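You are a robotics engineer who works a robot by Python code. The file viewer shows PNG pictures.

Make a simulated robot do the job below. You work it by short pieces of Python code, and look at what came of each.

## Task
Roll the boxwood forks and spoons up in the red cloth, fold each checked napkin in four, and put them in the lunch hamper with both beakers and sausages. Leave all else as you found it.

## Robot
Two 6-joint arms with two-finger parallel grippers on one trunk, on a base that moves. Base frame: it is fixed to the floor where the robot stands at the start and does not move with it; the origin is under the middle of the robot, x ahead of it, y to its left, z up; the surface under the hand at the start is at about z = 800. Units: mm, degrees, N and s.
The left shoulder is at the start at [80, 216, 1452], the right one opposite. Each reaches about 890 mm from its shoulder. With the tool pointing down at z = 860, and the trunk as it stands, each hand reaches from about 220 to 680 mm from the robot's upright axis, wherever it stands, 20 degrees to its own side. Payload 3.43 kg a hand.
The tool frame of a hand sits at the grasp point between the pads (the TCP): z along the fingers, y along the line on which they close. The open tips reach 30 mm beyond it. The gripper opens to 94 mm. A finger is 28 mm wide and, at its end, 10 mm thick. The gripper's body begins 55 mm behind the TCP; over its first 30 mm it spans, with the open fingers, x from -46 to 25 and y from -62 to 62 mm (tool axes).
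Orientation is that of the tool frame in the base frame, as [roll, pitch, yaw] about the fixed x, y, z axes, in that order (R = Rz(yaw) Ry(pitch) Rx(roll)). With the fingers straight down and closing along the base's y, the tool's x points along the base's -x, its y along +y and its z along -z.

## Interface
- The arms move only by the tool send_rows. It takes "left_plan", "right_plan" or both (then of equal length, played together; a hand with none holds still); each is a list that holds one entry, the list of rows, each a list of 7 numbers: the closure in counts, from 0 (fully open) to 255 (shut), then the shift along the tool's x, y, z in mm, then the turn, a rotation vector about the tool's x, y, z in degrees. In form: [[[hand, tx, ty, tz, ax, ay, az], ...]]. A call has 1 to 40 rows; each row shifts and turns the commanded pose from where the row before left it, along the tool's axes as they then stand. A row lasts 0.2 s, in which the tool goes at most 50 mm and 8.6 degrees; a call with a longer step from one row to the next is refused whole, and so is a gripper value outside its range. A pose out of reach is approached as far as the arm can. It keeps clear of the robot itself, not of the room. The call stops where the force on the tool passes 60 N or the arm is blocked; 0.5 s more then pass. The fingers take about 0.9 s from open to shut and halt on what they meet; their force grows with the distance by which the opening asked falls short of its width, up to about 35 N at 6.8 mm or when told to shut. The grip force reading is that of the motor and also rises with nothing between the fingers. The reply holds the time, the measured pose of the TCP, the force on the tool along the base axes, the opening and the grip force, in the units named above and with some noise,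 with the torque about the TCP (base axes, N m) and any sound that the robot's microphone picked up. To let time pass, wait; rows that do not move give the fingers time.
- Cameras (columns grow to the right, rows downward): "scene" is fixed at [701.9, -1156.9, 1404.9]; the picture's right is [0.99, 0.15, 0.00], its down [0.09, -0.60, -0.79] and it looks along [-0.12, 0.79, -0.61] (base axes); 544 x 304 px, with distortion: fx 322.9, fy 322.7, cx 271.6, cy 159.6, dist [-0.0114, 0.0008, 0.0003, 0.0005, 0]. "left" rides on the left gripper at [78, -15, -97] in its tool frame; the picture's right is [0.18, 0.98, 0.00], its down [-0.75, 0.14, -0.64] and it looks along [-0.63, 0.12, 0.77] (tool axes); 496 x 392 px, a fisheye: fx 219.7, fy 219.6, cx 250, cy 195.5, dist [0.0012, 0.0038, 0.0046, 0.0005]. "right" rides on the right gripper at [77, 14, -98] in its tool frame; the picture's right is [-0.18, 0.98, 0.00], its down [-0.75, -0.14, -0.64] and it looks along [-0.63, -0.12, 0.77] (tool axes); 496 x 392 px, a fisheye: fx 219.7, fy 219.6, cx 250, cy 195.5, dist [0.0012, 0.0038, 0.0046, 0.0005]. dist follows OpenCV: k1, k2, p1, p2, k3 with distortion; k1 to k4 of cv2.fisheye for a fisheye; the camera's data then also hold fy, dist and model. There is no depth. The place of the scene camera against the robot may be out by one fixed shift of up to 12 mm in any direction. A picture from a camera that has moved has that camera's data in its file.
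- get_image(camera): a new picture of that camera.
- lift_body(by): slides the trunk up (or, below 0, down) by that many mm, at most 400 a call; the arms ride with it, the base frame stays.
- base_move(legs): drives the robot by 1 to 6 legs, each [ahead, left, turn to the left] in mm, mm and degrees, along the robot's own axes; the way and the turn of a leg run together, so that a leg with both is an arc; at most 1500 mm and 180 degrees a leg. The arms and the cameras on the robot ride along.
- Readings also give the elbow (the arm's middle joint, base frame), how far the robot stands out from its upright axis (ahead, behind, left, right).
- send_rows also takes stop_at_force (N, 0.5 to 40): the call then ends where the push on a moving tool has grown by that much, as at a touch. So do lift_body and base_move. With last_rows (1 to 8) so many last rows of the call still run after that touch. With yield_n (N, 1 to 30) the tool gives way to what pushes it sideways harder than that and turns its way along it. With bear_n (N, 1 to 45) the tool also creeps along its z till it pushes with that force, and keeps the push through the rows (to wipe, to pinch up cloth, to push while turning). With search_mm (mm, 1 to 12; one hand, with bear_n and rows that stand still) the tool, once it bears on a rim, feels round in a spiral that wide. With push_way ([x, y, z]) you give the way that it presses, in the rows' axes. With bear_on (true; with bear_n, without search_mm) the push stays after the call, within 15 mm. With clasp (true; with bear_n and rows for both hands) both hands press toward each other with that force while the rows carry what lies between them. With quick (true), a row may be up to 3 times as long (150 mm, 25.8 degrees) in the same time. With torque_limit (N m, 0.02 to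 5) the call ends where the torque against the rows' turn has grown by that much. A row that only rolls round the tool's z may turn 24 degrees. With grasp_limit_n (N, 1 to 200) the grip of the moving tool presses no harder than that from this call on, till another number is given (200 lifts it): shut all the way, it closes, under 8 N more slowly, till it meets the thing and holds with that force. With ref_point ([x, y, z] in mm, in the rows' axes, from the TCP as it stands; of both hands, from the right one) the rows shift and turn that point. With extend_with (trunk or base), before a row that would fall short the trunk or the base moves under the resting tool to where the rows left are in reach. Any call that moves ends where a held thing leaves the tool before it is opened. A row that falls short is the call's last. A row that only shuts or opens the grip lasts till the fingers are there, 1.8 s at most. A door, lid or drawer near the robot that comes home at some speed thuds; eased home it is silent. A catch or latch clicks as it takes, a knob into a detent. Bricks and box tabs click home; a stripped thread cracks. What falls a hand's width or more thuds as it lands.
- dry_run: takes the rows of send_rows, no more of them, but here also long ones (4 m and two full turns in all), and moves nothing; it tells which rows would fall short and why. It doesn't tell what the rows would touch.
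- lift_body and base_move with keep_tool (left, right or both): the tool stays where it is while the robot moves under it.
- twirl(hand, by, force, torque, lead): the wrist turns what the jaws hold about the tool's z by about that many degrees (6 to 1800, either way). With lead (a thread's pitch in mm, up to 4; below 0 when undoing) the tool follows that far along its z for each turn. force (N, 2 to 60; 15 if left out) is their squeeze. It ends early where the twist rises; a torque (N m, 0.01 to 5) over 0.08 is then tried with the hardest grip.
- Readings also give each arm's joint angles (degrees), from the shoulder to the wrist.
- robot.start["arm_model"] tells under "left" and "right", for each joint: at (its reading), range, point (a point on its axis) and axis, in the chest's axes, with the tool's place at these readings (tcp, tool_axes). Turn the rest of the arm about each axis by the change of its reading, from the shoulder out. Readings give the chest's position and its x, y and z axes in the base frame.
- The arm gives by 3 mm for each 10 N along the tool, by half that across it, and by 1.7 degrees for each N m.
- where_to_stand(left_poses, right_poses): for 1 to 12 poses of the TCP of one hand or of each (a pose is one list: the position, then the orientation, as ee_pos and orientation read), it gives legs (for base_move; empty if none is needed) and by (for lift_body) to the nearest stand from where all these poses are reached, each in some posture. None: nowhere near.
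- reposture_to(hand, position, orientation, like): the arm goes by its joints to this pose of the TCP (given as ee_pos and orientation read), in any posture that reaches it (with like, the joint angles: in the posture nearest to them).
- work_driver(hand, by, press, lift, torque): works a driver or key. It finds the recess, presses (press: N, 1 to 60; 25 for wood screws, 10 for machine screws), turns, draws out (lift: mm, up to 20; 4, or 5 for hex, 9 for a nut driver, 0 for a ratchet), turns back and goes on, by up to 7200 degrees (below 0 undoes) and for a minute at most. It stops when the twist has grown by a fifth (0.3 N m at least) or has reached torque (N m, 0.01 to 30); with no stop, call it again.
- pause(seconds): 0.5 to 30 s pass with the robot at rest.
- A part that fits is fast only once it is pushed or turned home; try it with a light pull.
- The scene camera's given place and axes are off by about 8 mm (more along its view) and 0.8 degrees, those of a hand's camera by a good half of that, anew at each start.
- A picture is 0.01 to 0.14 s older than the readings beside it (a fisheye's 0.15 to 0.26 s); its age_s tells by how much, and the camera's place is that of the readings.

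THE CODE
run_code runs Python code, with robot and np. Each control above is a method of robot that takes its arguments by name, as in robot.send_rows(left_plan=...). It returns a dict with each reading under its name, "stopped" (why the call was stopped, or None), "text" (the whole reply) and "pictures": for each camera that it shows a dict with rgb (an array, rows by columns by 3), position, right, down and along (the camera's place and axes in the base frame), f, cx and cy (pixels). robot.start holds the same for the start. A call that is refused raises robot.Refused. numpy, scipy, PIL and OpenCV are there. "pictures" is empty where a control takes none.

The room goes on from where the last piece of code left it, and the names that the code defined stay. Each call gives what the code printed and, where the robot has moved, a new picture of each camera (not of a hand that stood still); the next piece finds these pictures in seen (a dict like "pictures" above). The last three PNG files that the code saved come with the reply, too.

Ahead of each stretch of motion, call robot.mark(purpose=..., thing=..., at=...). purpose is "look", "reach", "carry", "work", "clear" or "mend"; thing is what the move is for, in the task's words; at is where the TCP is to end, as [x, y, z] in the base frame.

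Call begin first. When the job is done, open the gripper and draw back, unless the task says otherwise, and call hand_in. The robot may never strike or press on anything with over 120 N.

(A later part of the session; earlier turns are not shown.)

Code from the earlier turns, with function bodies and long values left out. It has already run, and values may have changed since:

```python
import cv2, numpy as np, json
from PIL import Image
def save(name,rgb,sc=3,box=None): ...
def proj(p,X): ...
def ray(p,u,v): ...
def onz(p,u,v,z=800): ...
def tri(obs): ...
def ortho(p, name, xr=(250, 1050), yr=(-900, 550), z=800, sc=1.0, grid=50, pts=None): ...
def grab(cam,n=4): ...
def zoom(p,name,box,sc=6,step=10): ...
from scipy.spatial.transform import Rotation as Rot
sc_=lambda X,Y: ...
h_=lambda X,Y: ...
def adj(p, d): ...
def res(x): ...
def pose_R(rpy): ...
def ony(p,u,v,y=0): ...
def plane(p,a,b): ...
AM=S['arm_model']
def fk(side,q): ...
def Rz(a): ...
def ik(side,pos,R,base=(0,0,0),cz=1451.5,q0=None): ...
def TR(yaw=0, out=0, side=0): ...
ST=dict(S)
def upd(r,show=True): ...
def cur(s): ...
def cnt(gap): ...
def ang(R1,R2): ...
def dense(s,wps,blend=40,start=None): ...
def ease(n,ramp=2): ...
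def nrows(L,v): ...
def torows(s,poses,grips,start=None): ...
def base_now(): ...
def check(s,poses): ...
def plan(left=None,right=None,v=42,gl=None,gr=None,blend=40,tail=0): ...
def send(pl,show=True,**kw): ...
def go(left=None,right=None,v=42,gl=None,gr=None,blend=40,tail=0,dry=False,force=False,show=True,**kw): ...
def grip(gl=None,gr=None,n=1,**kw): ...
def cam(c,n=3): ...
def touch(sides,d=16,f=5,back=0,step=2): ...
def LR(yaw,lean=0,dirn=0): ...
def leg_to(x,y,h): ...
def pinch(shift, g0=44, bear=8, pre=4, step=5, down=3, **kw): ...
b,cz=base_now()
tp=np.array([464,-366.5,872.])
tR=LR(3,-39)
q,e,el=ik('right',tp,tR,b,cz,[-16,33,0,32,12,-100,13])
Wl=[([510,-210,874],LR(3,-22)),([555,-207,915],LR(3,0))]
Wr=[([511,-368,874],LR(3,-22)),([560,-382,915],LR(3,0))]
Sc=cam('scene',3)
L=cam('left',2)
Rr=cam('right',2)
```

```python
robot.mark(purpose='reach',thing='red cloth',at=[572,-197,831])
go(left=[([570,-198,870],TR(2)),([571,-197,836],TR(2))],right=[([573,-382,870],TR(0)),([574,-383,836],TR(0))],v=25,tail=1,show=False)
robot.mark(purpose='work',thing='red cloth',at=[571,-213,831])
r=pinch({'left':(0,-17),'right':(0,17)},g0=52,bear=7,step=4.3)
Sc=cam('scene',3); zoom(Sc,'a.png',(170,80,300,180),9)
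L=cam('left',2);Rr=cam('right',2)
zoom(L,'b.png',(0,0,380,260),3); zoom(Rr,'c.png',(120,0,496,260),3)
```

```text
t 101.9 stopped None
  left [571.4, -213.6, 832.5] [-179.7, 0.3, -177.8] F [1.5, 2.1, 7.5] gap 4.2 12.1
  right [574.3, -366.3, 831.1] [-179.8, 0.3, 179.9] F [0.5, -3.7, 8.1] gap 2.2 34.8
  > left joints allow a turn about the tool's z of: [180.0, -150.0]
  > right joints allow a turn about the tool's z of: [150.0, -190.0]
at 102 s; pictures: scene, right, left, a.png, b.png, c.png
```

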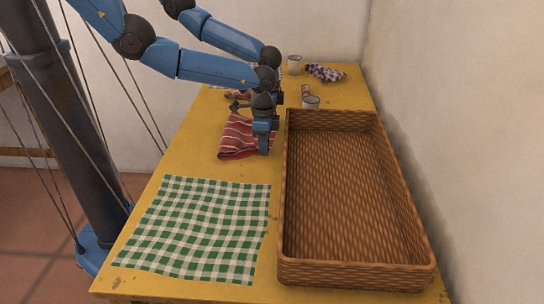

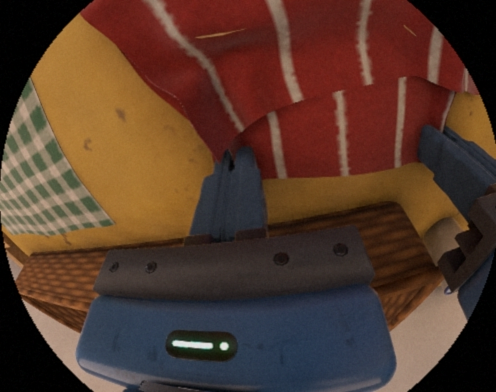

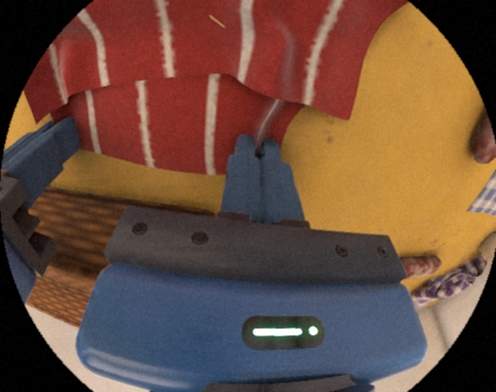

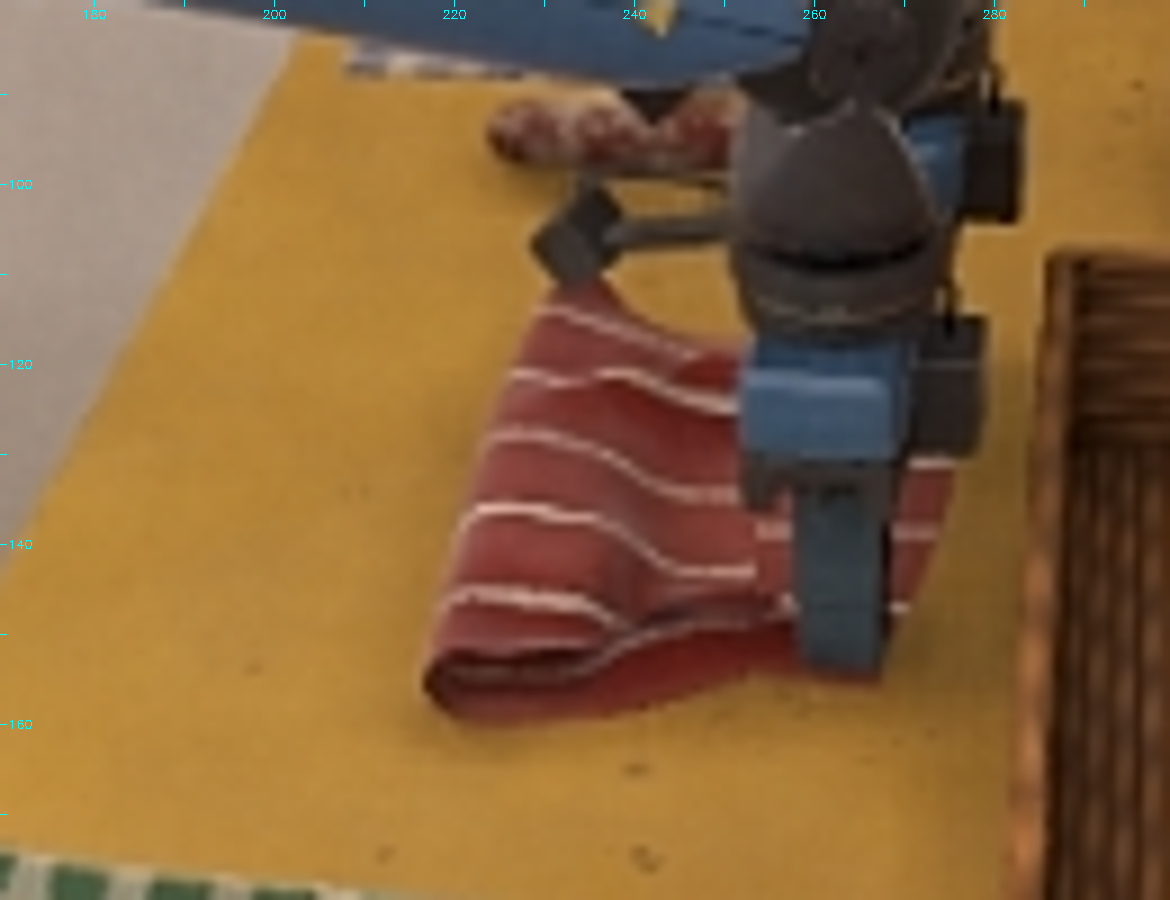

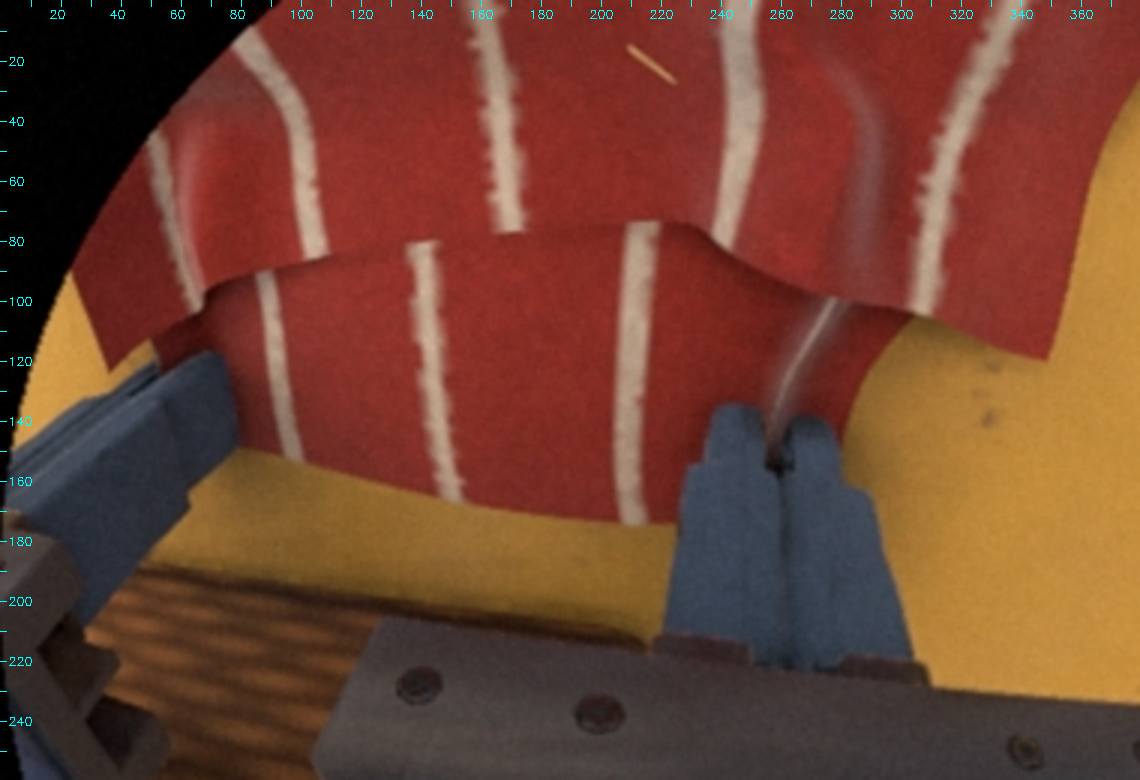

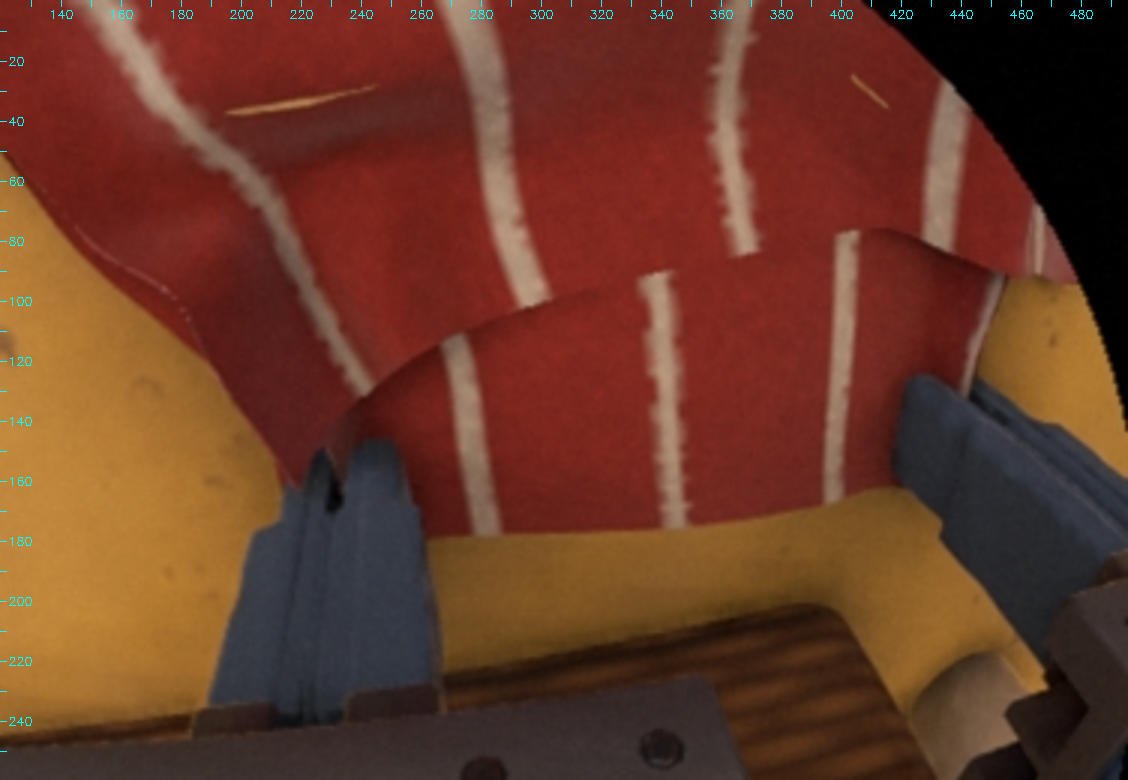

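```python
def heel(x,y,z,lean,yaw=2):
    R=LR(yaw,lean,yaw); return (np.array([x,y,z])-R@np.array([14 if lean>=0 else -14,0,30.]),R)
robot.mark(purpose='work',thing='red cloth',at=[488,-213,920])
Wl=[heel(546,-213,832,8),heel(515,-213,862,22),heel(488,-213,888,32)]
Wr=[heel(549,-366,832,8),heel(519,-366,862,22),heel(493,-366,888,32)]
r=go(left=Wl,right=Wr,v=16)
Sc=cam('scene',3); zoom(Sc,'a.png',(170,80,300,180),9)
L=cam('left',2);Rr=cam('right',2)
zoom(L,'b.png',(0,0,380,260),3); zoom(Rr,'c.png',(120,0,496,260),3)
```

```text
t 104.9 stopped None
  left [484.2, -214.0, 918.1] [179.6, 31.7, -178.2] F [-0.1, 0.8, 0.3] gap 2.6 6.4
  right [488.9, -366.3, 917.9] [-179.8, 31.6, -177.9] F [-0.8, -2.0, -1.1] gap 2.2 35.0
  > left joints allow a turn about the tool's z of: [200.0, -140.0]
  > right joints allow a turn about the tool's z of: [130.0, -200.0]
at 105 s; pictures: scene, right, left, a.png, b.png, c.png
```

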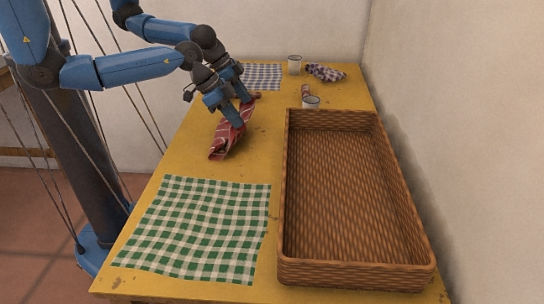

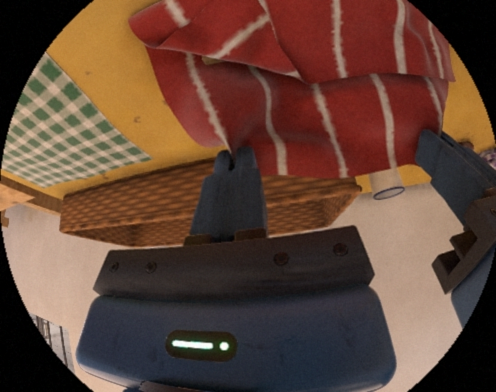

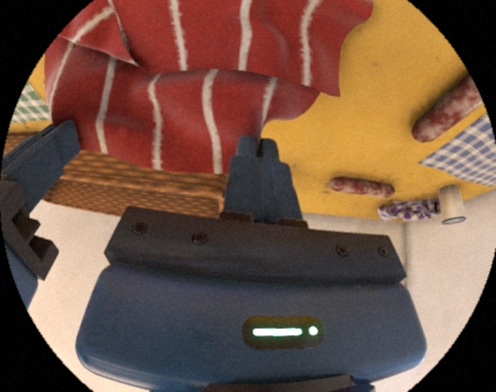

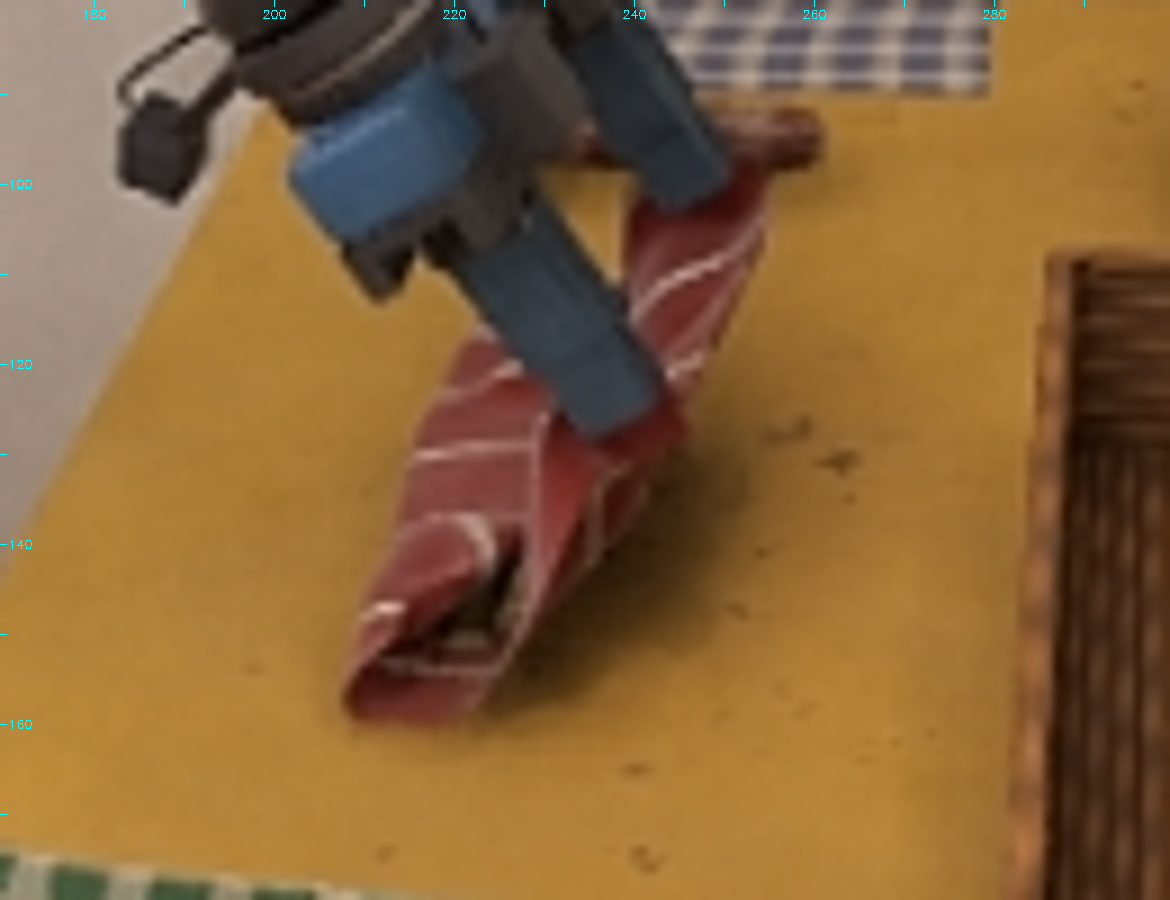

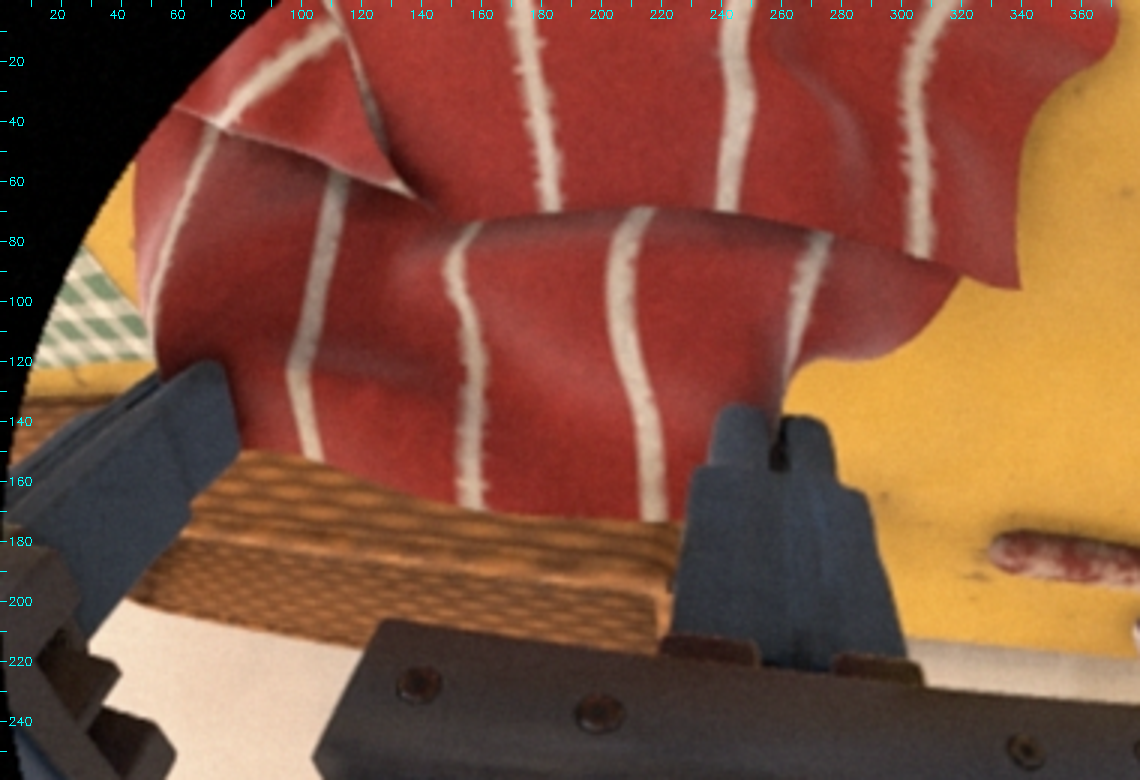

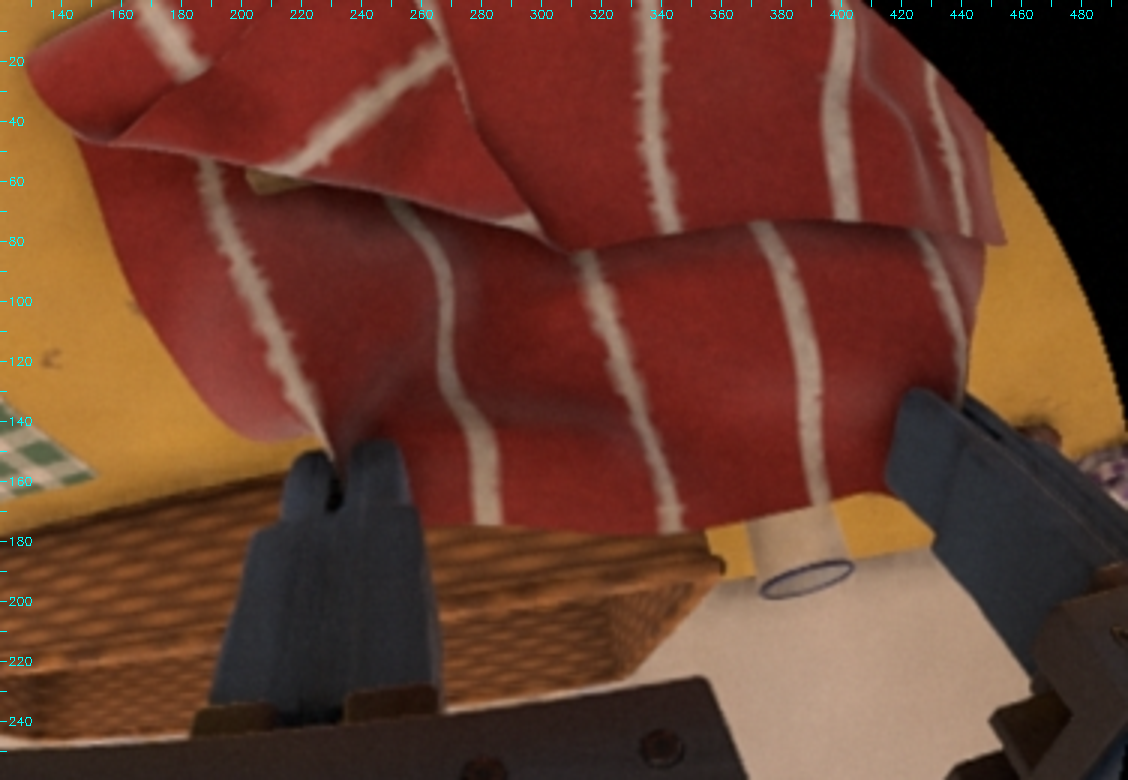

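```python
for a,b in [((306,86),(441,78)),((242,70),(402,73)),((183,70),(341,77)),((275,77),(427,77)),((215,69),(373,73)),((156,74),(315,83)),((338,96),(454,80)),((218,172),(393,167)),((158,169),(343,176))]:
    X,e=tri([(L,*a),(Rr,*b)]); print(X.round(0),e)
for uv in [(208,157),(210,159),(221,160),(225,154)]: print(onz(Sc,*uv,803).round(0))
```

```text
[ 467. -188.  844.] [array([-0.2,  0.6]), array([ 0. , -0.5])]
[ 467. -234.  844.] [array([-0.2,  1.1]), array([ 0., -1.])]
[ 486. -279.  831.] [array([-0.1,  0.9]), array([-0.1, -0.8])]
[ 463. -212.  850.] [array([-0.4,  1.6]), array([ 0.1, -1.4])]
[ 478. -253.  835.] [array([-0.1,  0.7]), array([-0. , -0.6])]
[ 490. -301.  833.] [array([-0.1,  0.5]), array([-0.1, -0.5])]
[ 474. -157.  836.] [array([-0.2,  0.6]), array([ 0. , -0.5])]
[ 526. -238.  897.] [array([-0.4,  2.1]), array([-0.1, -1.9])]
[ 530. -287.  899.] [array([-0.2,  1.2]), array([-0.1, -1.2])]
[ 417. -422.  803.]
[ 426. -430.  803.]
[ 459. -431.  803.]
[ 463. -400.  803.]
at 105 s; pictures: none, as the robot has not moved
```

```python
robot.mark(purpose='work',thing='red cloth',at=[405,-213,872])
Wl=[heel(455,-213,882,38),heel(425,-214,862,42),heel(408,-214,843,42)]
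Wr=[heel(460,-366,882,38),heel(431,-367,862,42),heel(414,-367,843,42)]
r=go(left=Wl,right=Wr,v=16)
Sc=cam('scene',3); zoom(Sc,'a.png',(160,80,290,180),9)
L=cam('left',2);Rr=cam('right',2)
zoom(L,'b.png',(0,0,420,260),3); zoom(Rr,'c.png',(80,0,496,260),3)
```

```text
t 106.9 stopped None
  left [398.3, -215.0, 874.7] [-179.8, 42.1, -177.9] F [-0.4, 1.8, 1.0] gap 2.6 5.7
  right [404.1, -368.1, 874.0] [179.6, 42.0, -178.2] F [-0.2, -1.0, 1.1] gap 1.9 35.4
  > left joints allow a turn about the tool's z of: [220.0, -110.0]
  > right joints allow a turn about the tool's z of: [110.0, -230.0]
at 107 s; pictures: scene, right, left, a.png, b.png, c.png
```

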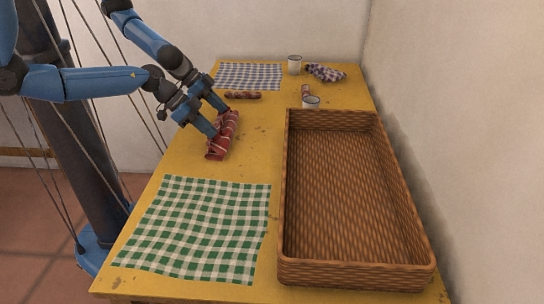

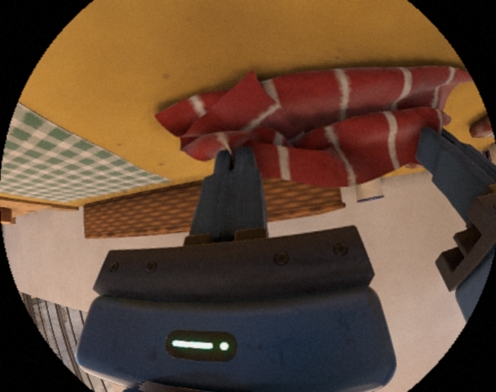

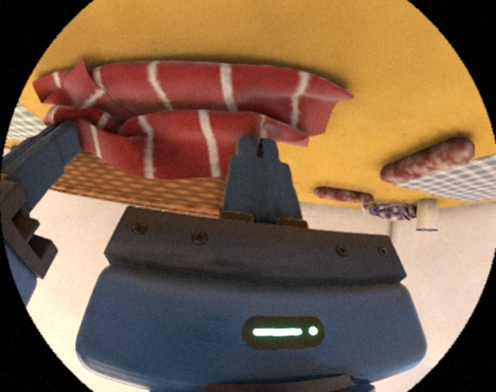

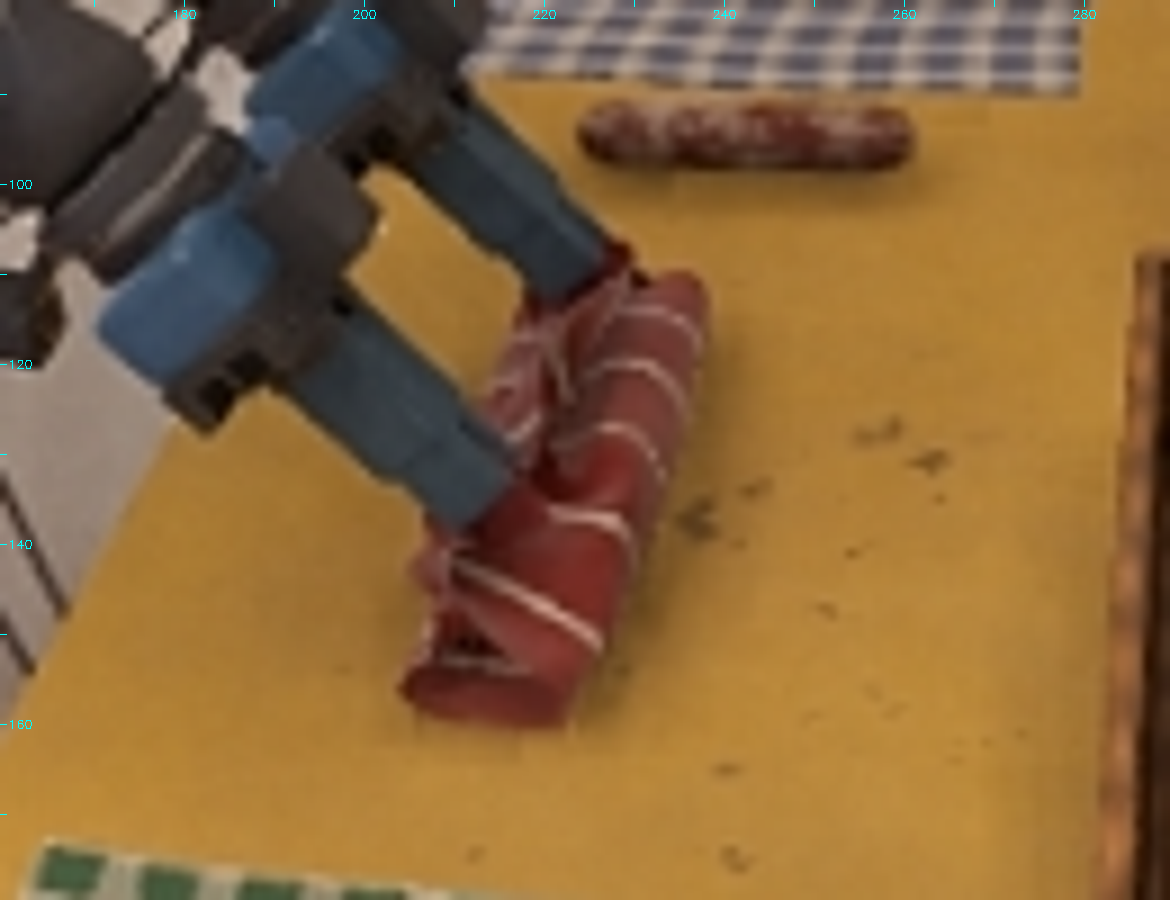

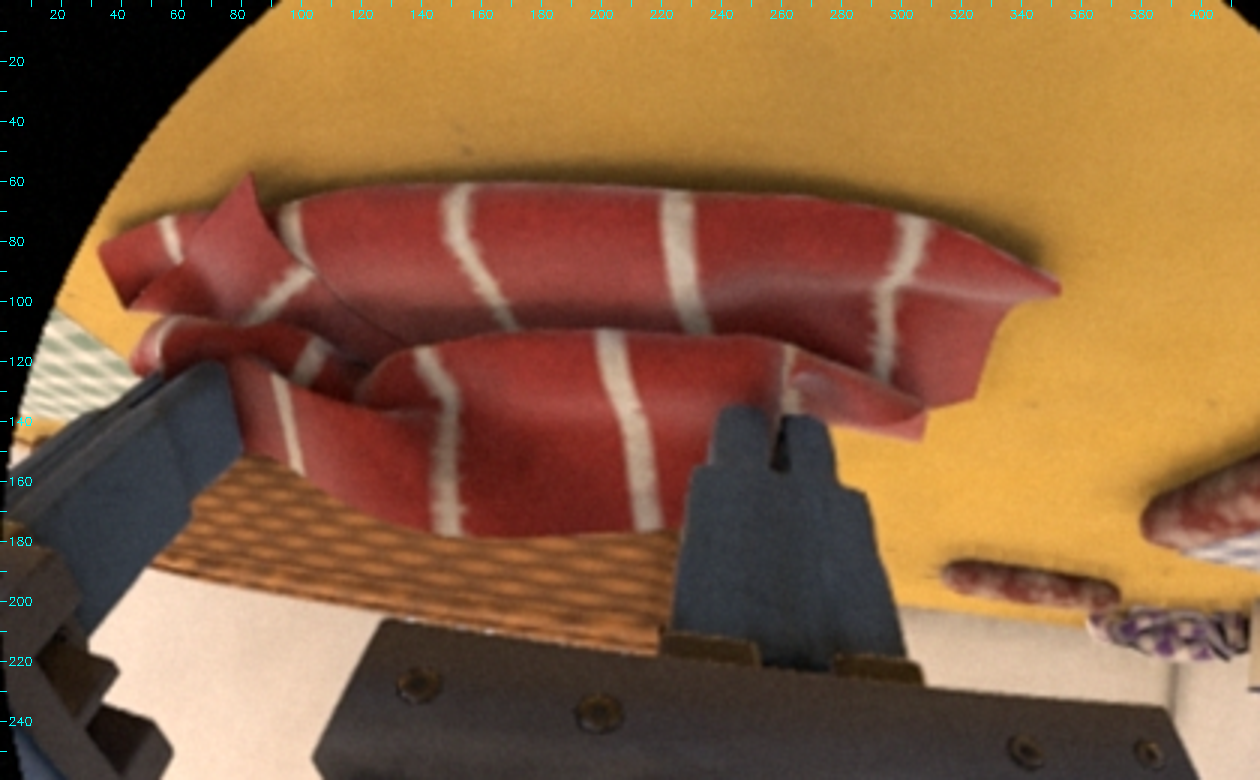

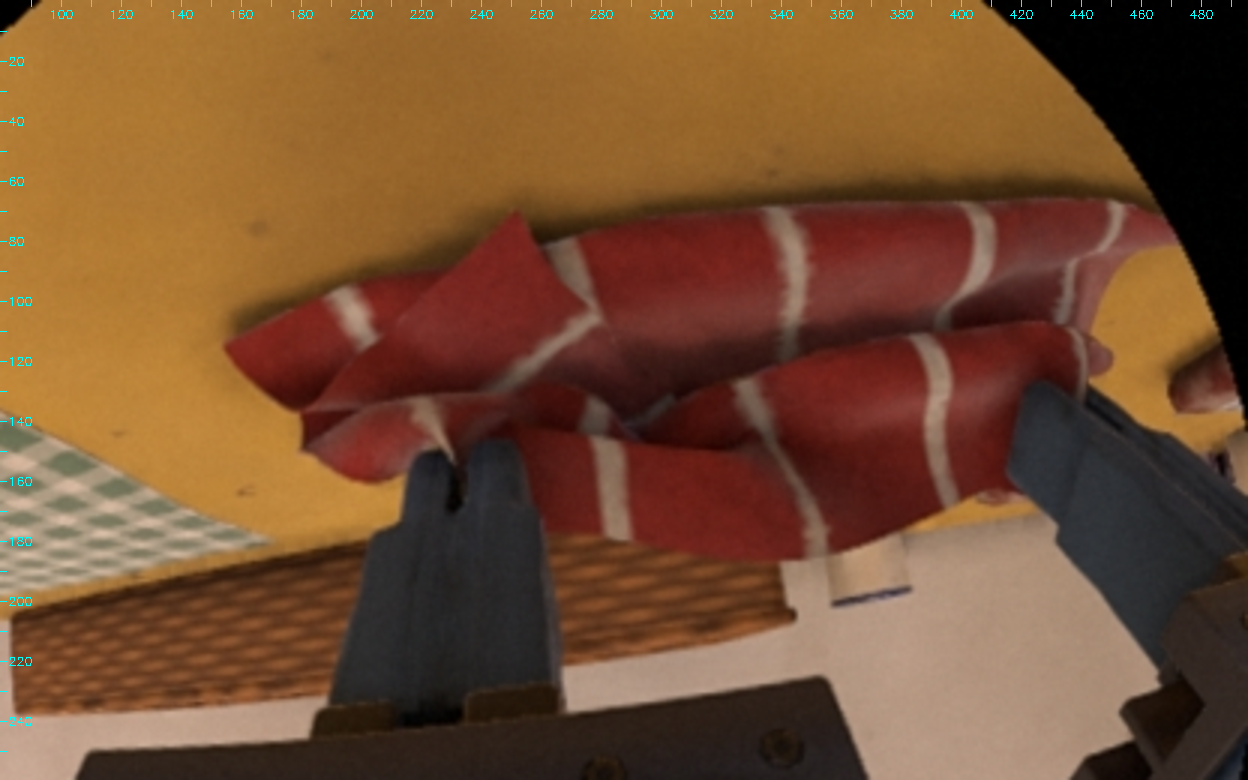

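```python
robot.mark(purpose='work',thing='red cloth',at=[366,-215,850])
Wl=[heel(388,-215,835,42),heel(374,-215,818,42)]
Wr=[heel(393,-368,835,42),heel(380,-368,818,42)]
r=go(left=Wl,right=Wr,v=12)
Sc=cam('scene',3); zoom(Sc,'a.png',(160,80,290,180),9)
L=cam('left',2);Rr=cam('right',2)
zoom(L,'b.png',(0,0,420,260),3); zoom(Rr,'c.png',(80,0,496,260),3)
```

```text
t 108.7 stopped None
  left [363.9, -215.1, 849.4] [-179.8, 42.0, -177.8] F [-0.5, 0.9, 2.1] gap 2.6 6.1
  right [370.2, -368.2, 849.5] [-179.8, 42.1, -177.9] F [-2.4, -2.2, 0.9] gap 1.9 35.1
  > left joints allow a turn about the tool's z of: [240.0, -100.0]
  > right joints allow a turn about the tool's z of: [90.0, -240.0]
at 109 s; pictures: scene, right, left, a.png, b.png, c.png
```

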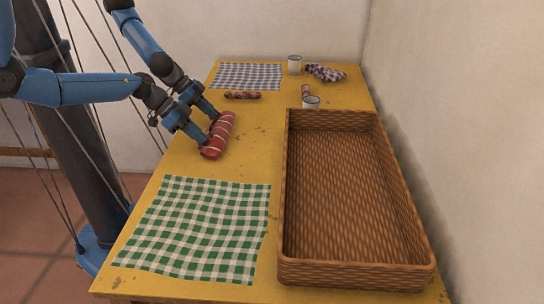

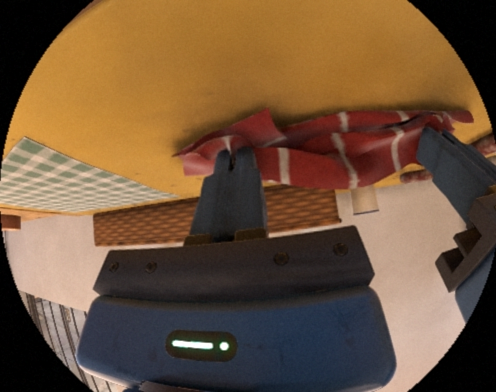

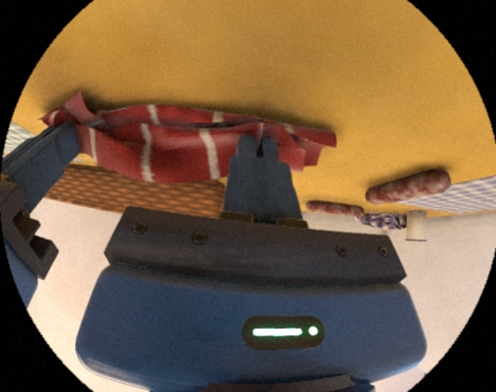

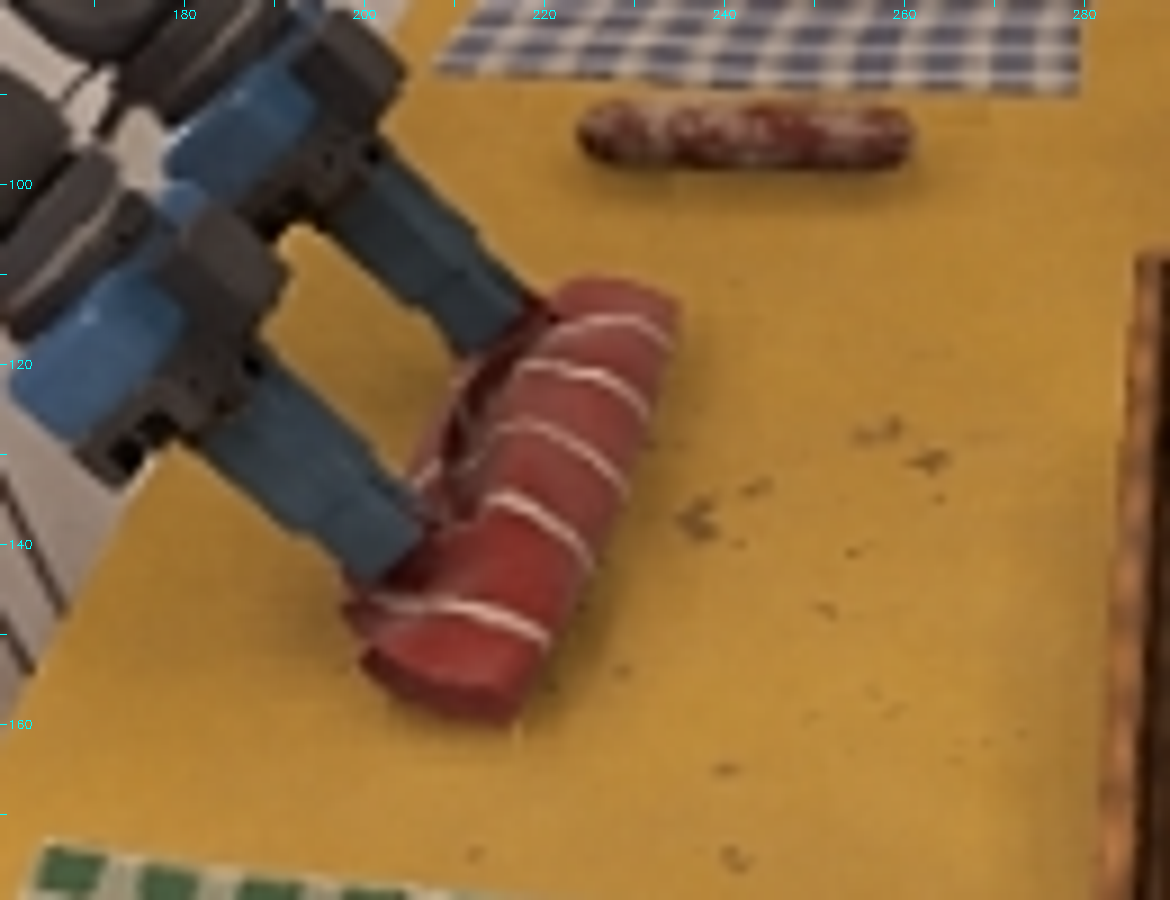

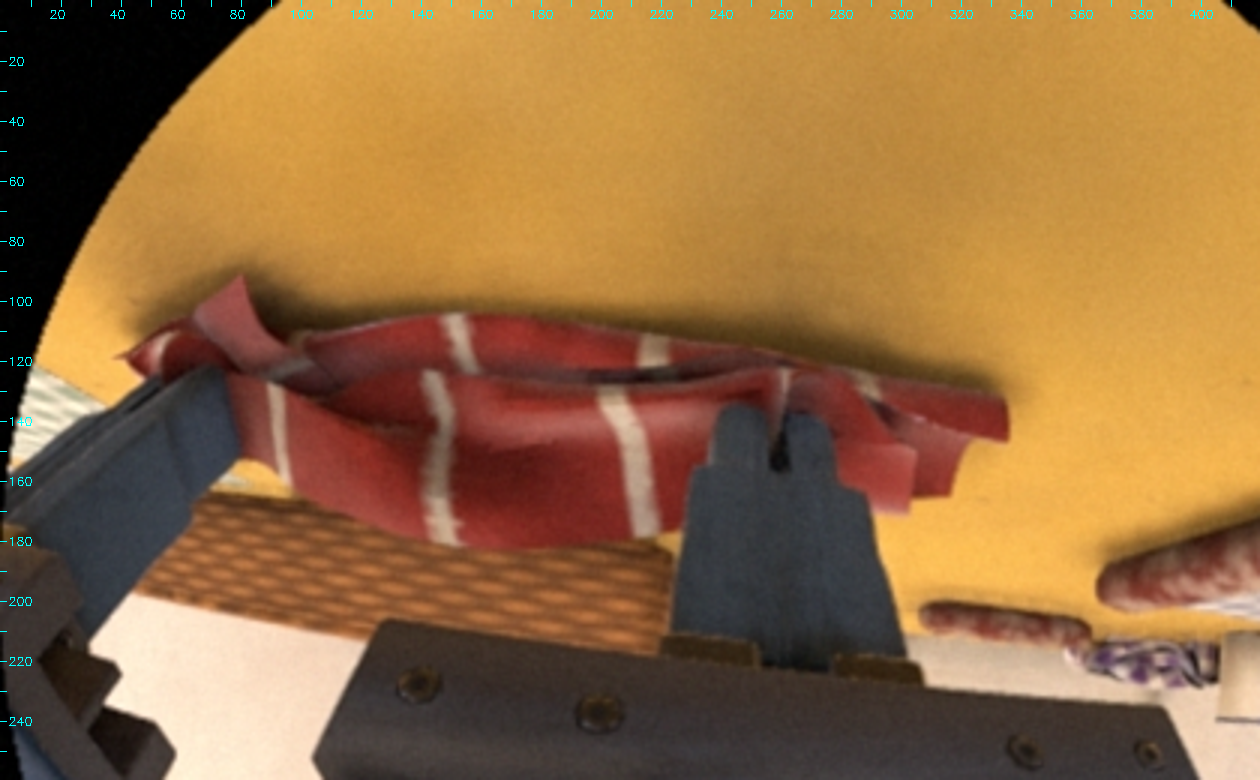

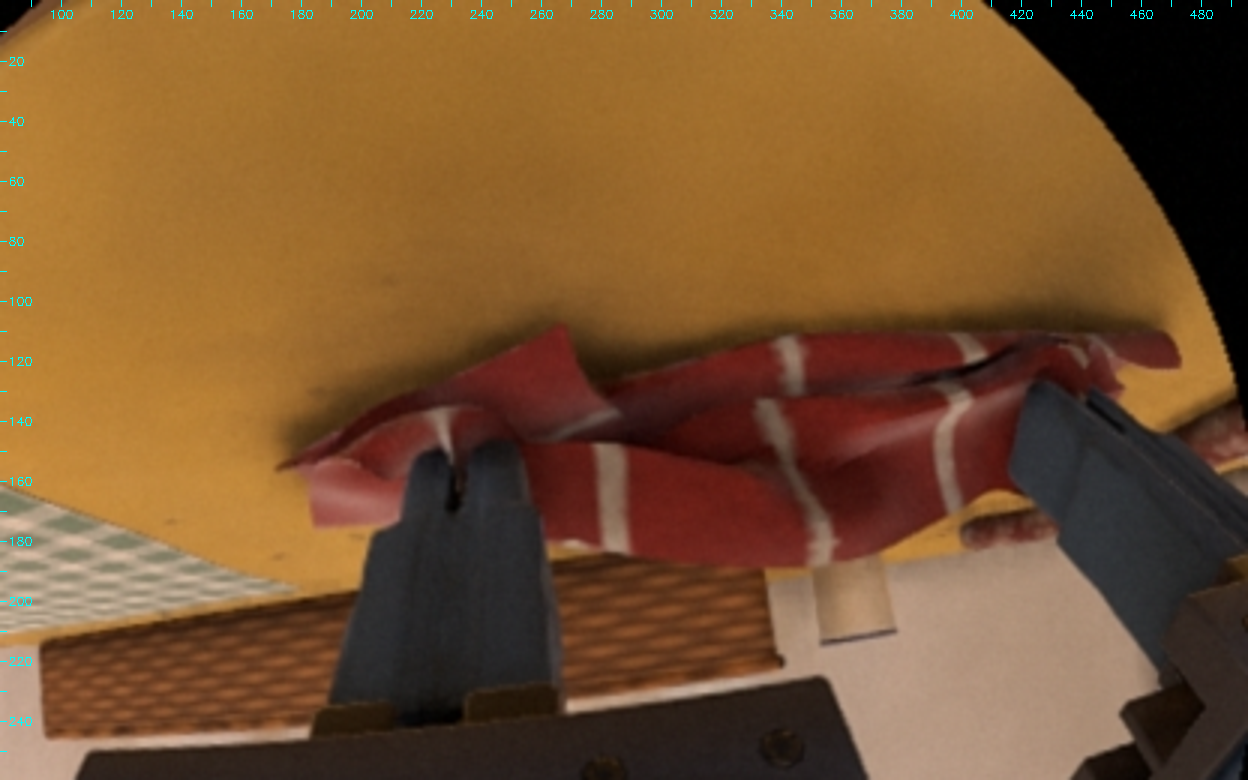

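```python
robot.mark(purpose='clear',thing='red cloth',at=[330,-215,900])
grip(gl=cnt(30),gr=cnt(30),show=False)
Wl=[([335,-212,856],LR(2,38,2)),([322,-190,905],LR(2,25,2)),([380,-110,975],LR(2,12,2))]
Wr=[([341,-370,856],LR(2,38,2)),([330,-370,905],LR(10,25,2)),([405,-310,945],LR(85,0,2))]
r=go(left=Wl,right=Wr,v=34,gl=lambda u:cnt(30 if u<.4 else 52),gr=lambda u:cnt(30 if u<.4 else 94))
Sc=cam('scene',3); zoom(Sc,'a.png',(160,80,290,180),9)
L=cam('left',2);Rr=cam('right',2)
ortho(L,'b.png',xr=(280,560),yr=(-460,-120),z=812,sc=3)
ortho(Rr,'c.png',xr=(280,560),yr=(-460,-120),z=812,sc=3)
```

```text
t 113.9 stopped None
  left [380.3, -109.8, 975.5] [-179.8, 11.9, -178.2] F [-0.5, -1.1, -0.3] gap 52.5 0.1
  right [404.4, -310.0, 944.9] [179.9, 0.1, -94.7] F [-1.8, -2.4, 0.5] gap 93.8 0.1
  > left joints allow a turn about the tool's z of: [170.0, -160.0]
  > right joints allow a turn about the tool's z of: [210.0, -120.0]
at 114 s; pictures: scene, right, left, a.png, b.png, c.png
```

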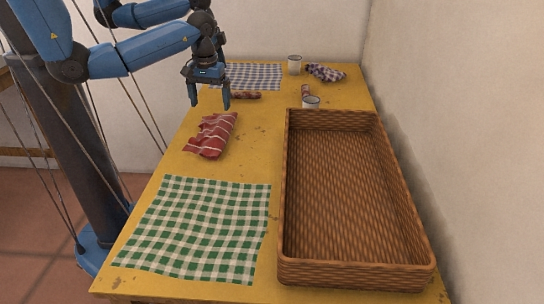

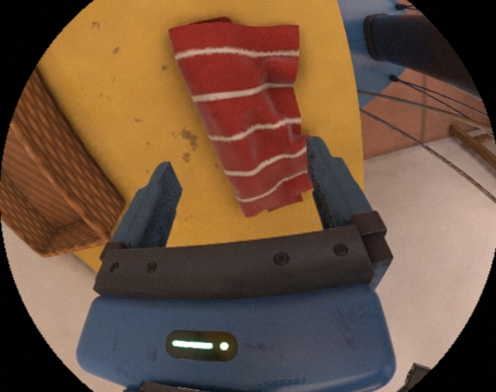

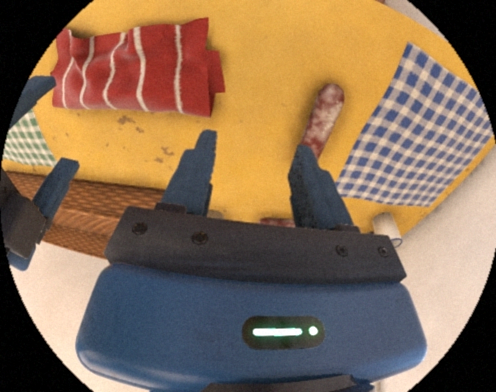

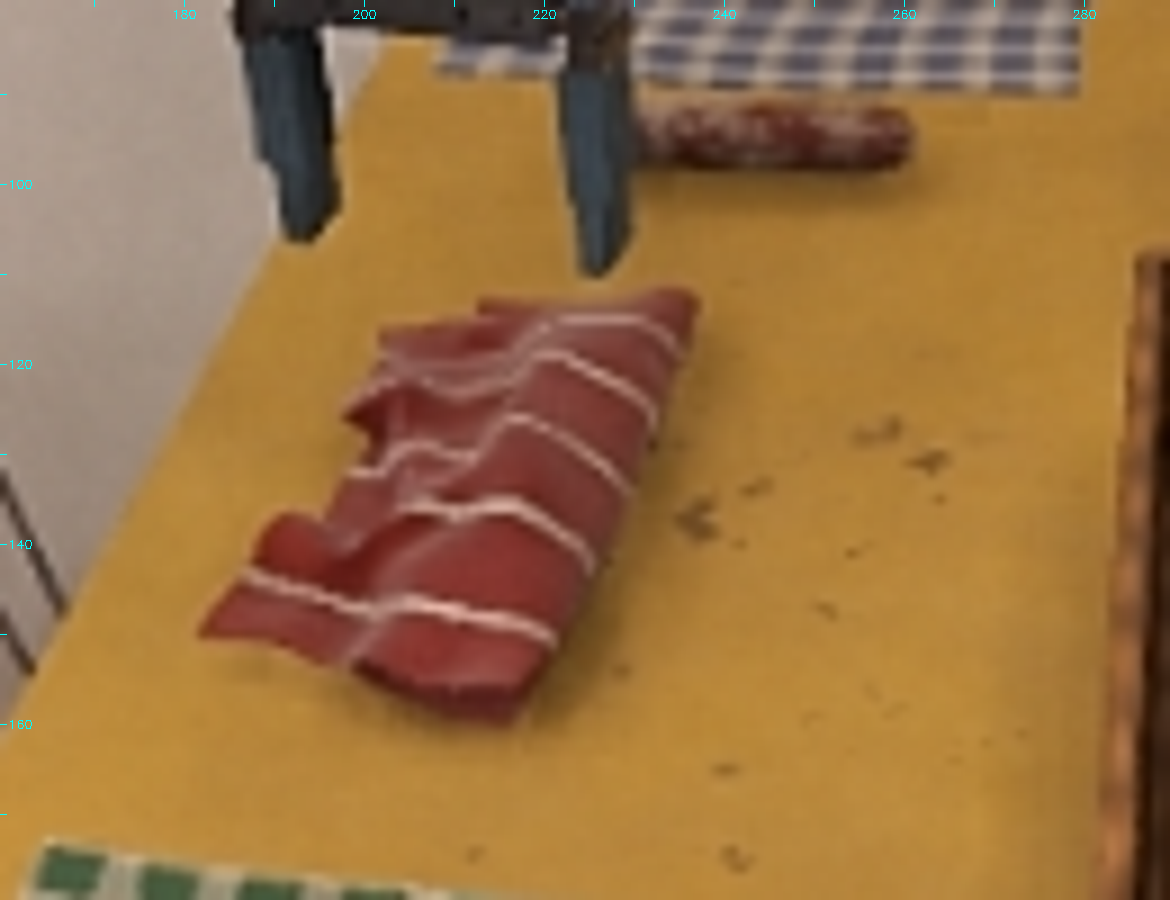

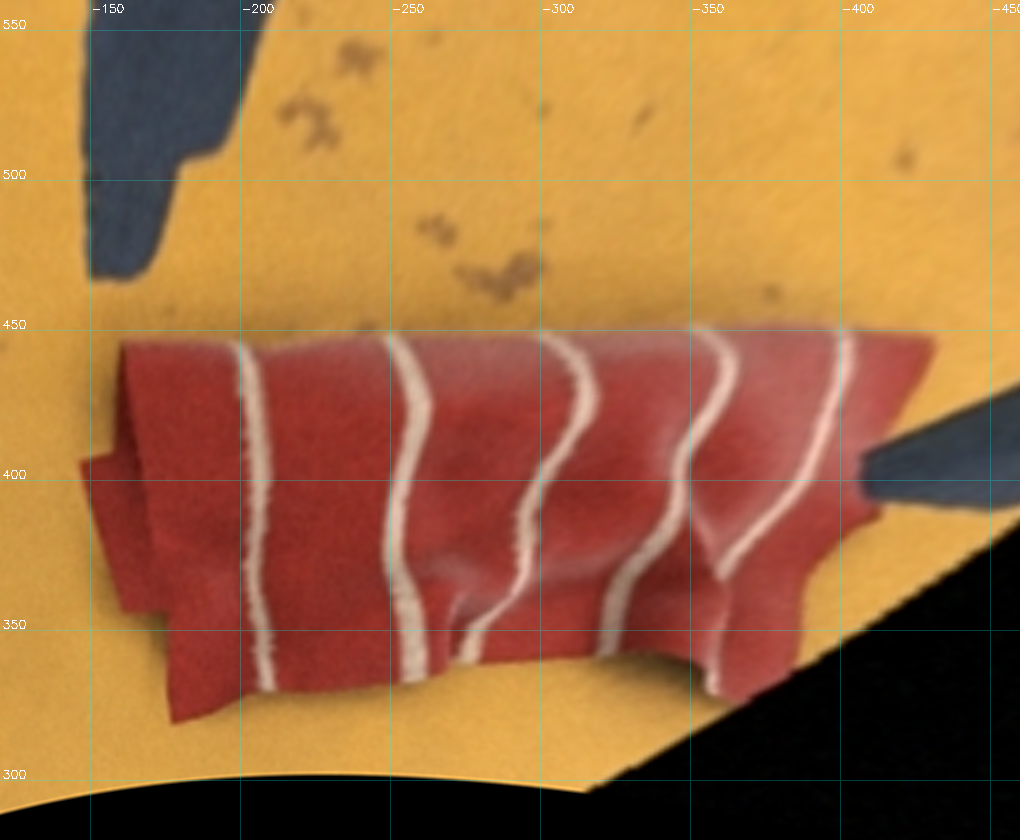

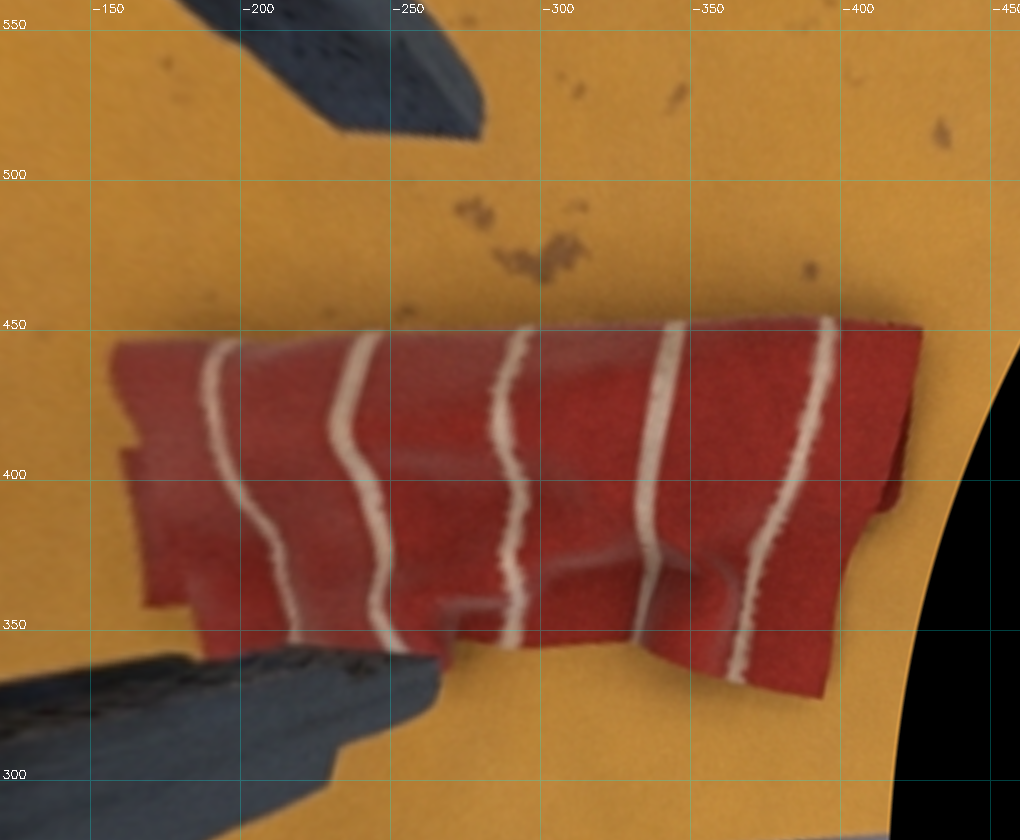

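```python
import matplotlib; matplotlib.use('Agg'); import matplotlib.pyplot as plt
from scipy.ndimage import map_coordinates, gaussian_filter
def white(p):
    a=p['rgb'].astype(float); m=np.minimum(a[...,1],a[...,2])/(a[...,0]+10)
    return gaussian_filter(m,0.7)
def samp(p,w,X):
    uv=proj(p,X); return map_coordinates(w,[uv[...,1],uv[...,0]],order=1,cval=0)
wl,wr,ws=white(L),white(Rr),white(Sc)
xs=np.arange(310,465,1.);zs=np.arange(798,860,1.)
fig,ax=plt.subplots(5,1,figsize=(9,15))
for a,(y0,y1) in zip(ax,[(-185,-222),(-230,-268),(-272,-312),(-318,-352),(-356,-405)]):
    ys=np.arange(y1,y0,1.)
    X=np.stack(np.meshgrid(xs,ys,zs,indexing='ij'),-1)
    v=np.minimum(np.minimum(samp(L,wl,X),samp(Rr,wr,X)),samp(Sc,ws,X)*0.95)
    a.imshow(v.max(1).T,origin='lower',extent=(xs[0],xs[-1],zs[0],zs[-1]),vmin=.3,vmax=.65); a.set_title(str((y0,y1)))
plt.tight_layout(); plt.savefig('a.png',dpi=70); plt.close()
```

```text
Traceback (most recent call last):
  File "code49", line 2, in <module>
    import matplotlib; matplotlib.use('Agg'); import matplotlib.pyplot as plt
    ^^^^^^^^^^^^^^^^^
ModuleNotFoundError: No module named 'matplotlib'
at 114 s; pictures: none, as the robot has not moved
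```

```python
from scipy.ndimage import map_coordinates, gaussian_filter
def white(p):
    a=p['rgb'].astype(float); m=np.minimum(a[...,1],a[...,2])/(a[...,0]+10)
    return gaussian_filter(m,0.7)
def samp(p,w,X):
    uv=proj(p,X); return map_coordinates(w,[uv[...,1],uv[...,0]],order=1,cval=0)
wl,wr,ws=white(L),white(Rr),white(Sc)
xs=np.arange(310,470,1.);zs=np.arange(795,850,1.); out=[]
for (y0,y1) in [(-185,-222),(-230,-268),(-272,-312),(-318,-352),(-356,-405)]:
    ys=np.arange(y1,y0,1.)
    X=np.stack(np.meshgrid(xs,ys,zs,indexing='ij'),-1)
    v=np.minimum(samp(L,wl,X),samp(Rr,wr,X)).max(1).T[::-1]
    im=cv2.resize(np.clip((v-.3)/.35*255,0,255).astype(np.uint8),None,fx=4,fy=4); im=np.dstack([im]*3)
    for x in range(320,470,20): cv2.line(im,((x-310)*4,0),((x-310)*4,220),(0,120,120),1); cv2.putText(im,str(x),((x-310)*4,12),0,.4,(255,255,0),1)
    for z in (800,820,840): cv2.line(im,(0,(850-z)*4),(640,(850-z)*4),(0,120,120),1)
    out.append(im)
Image.fromarray(np.vstack(out)).save('a.png')
zoom(Rr,'b.png',(150,0,340,230),5)
```

```text
at 114 s; pictures: a.png, b.png
```

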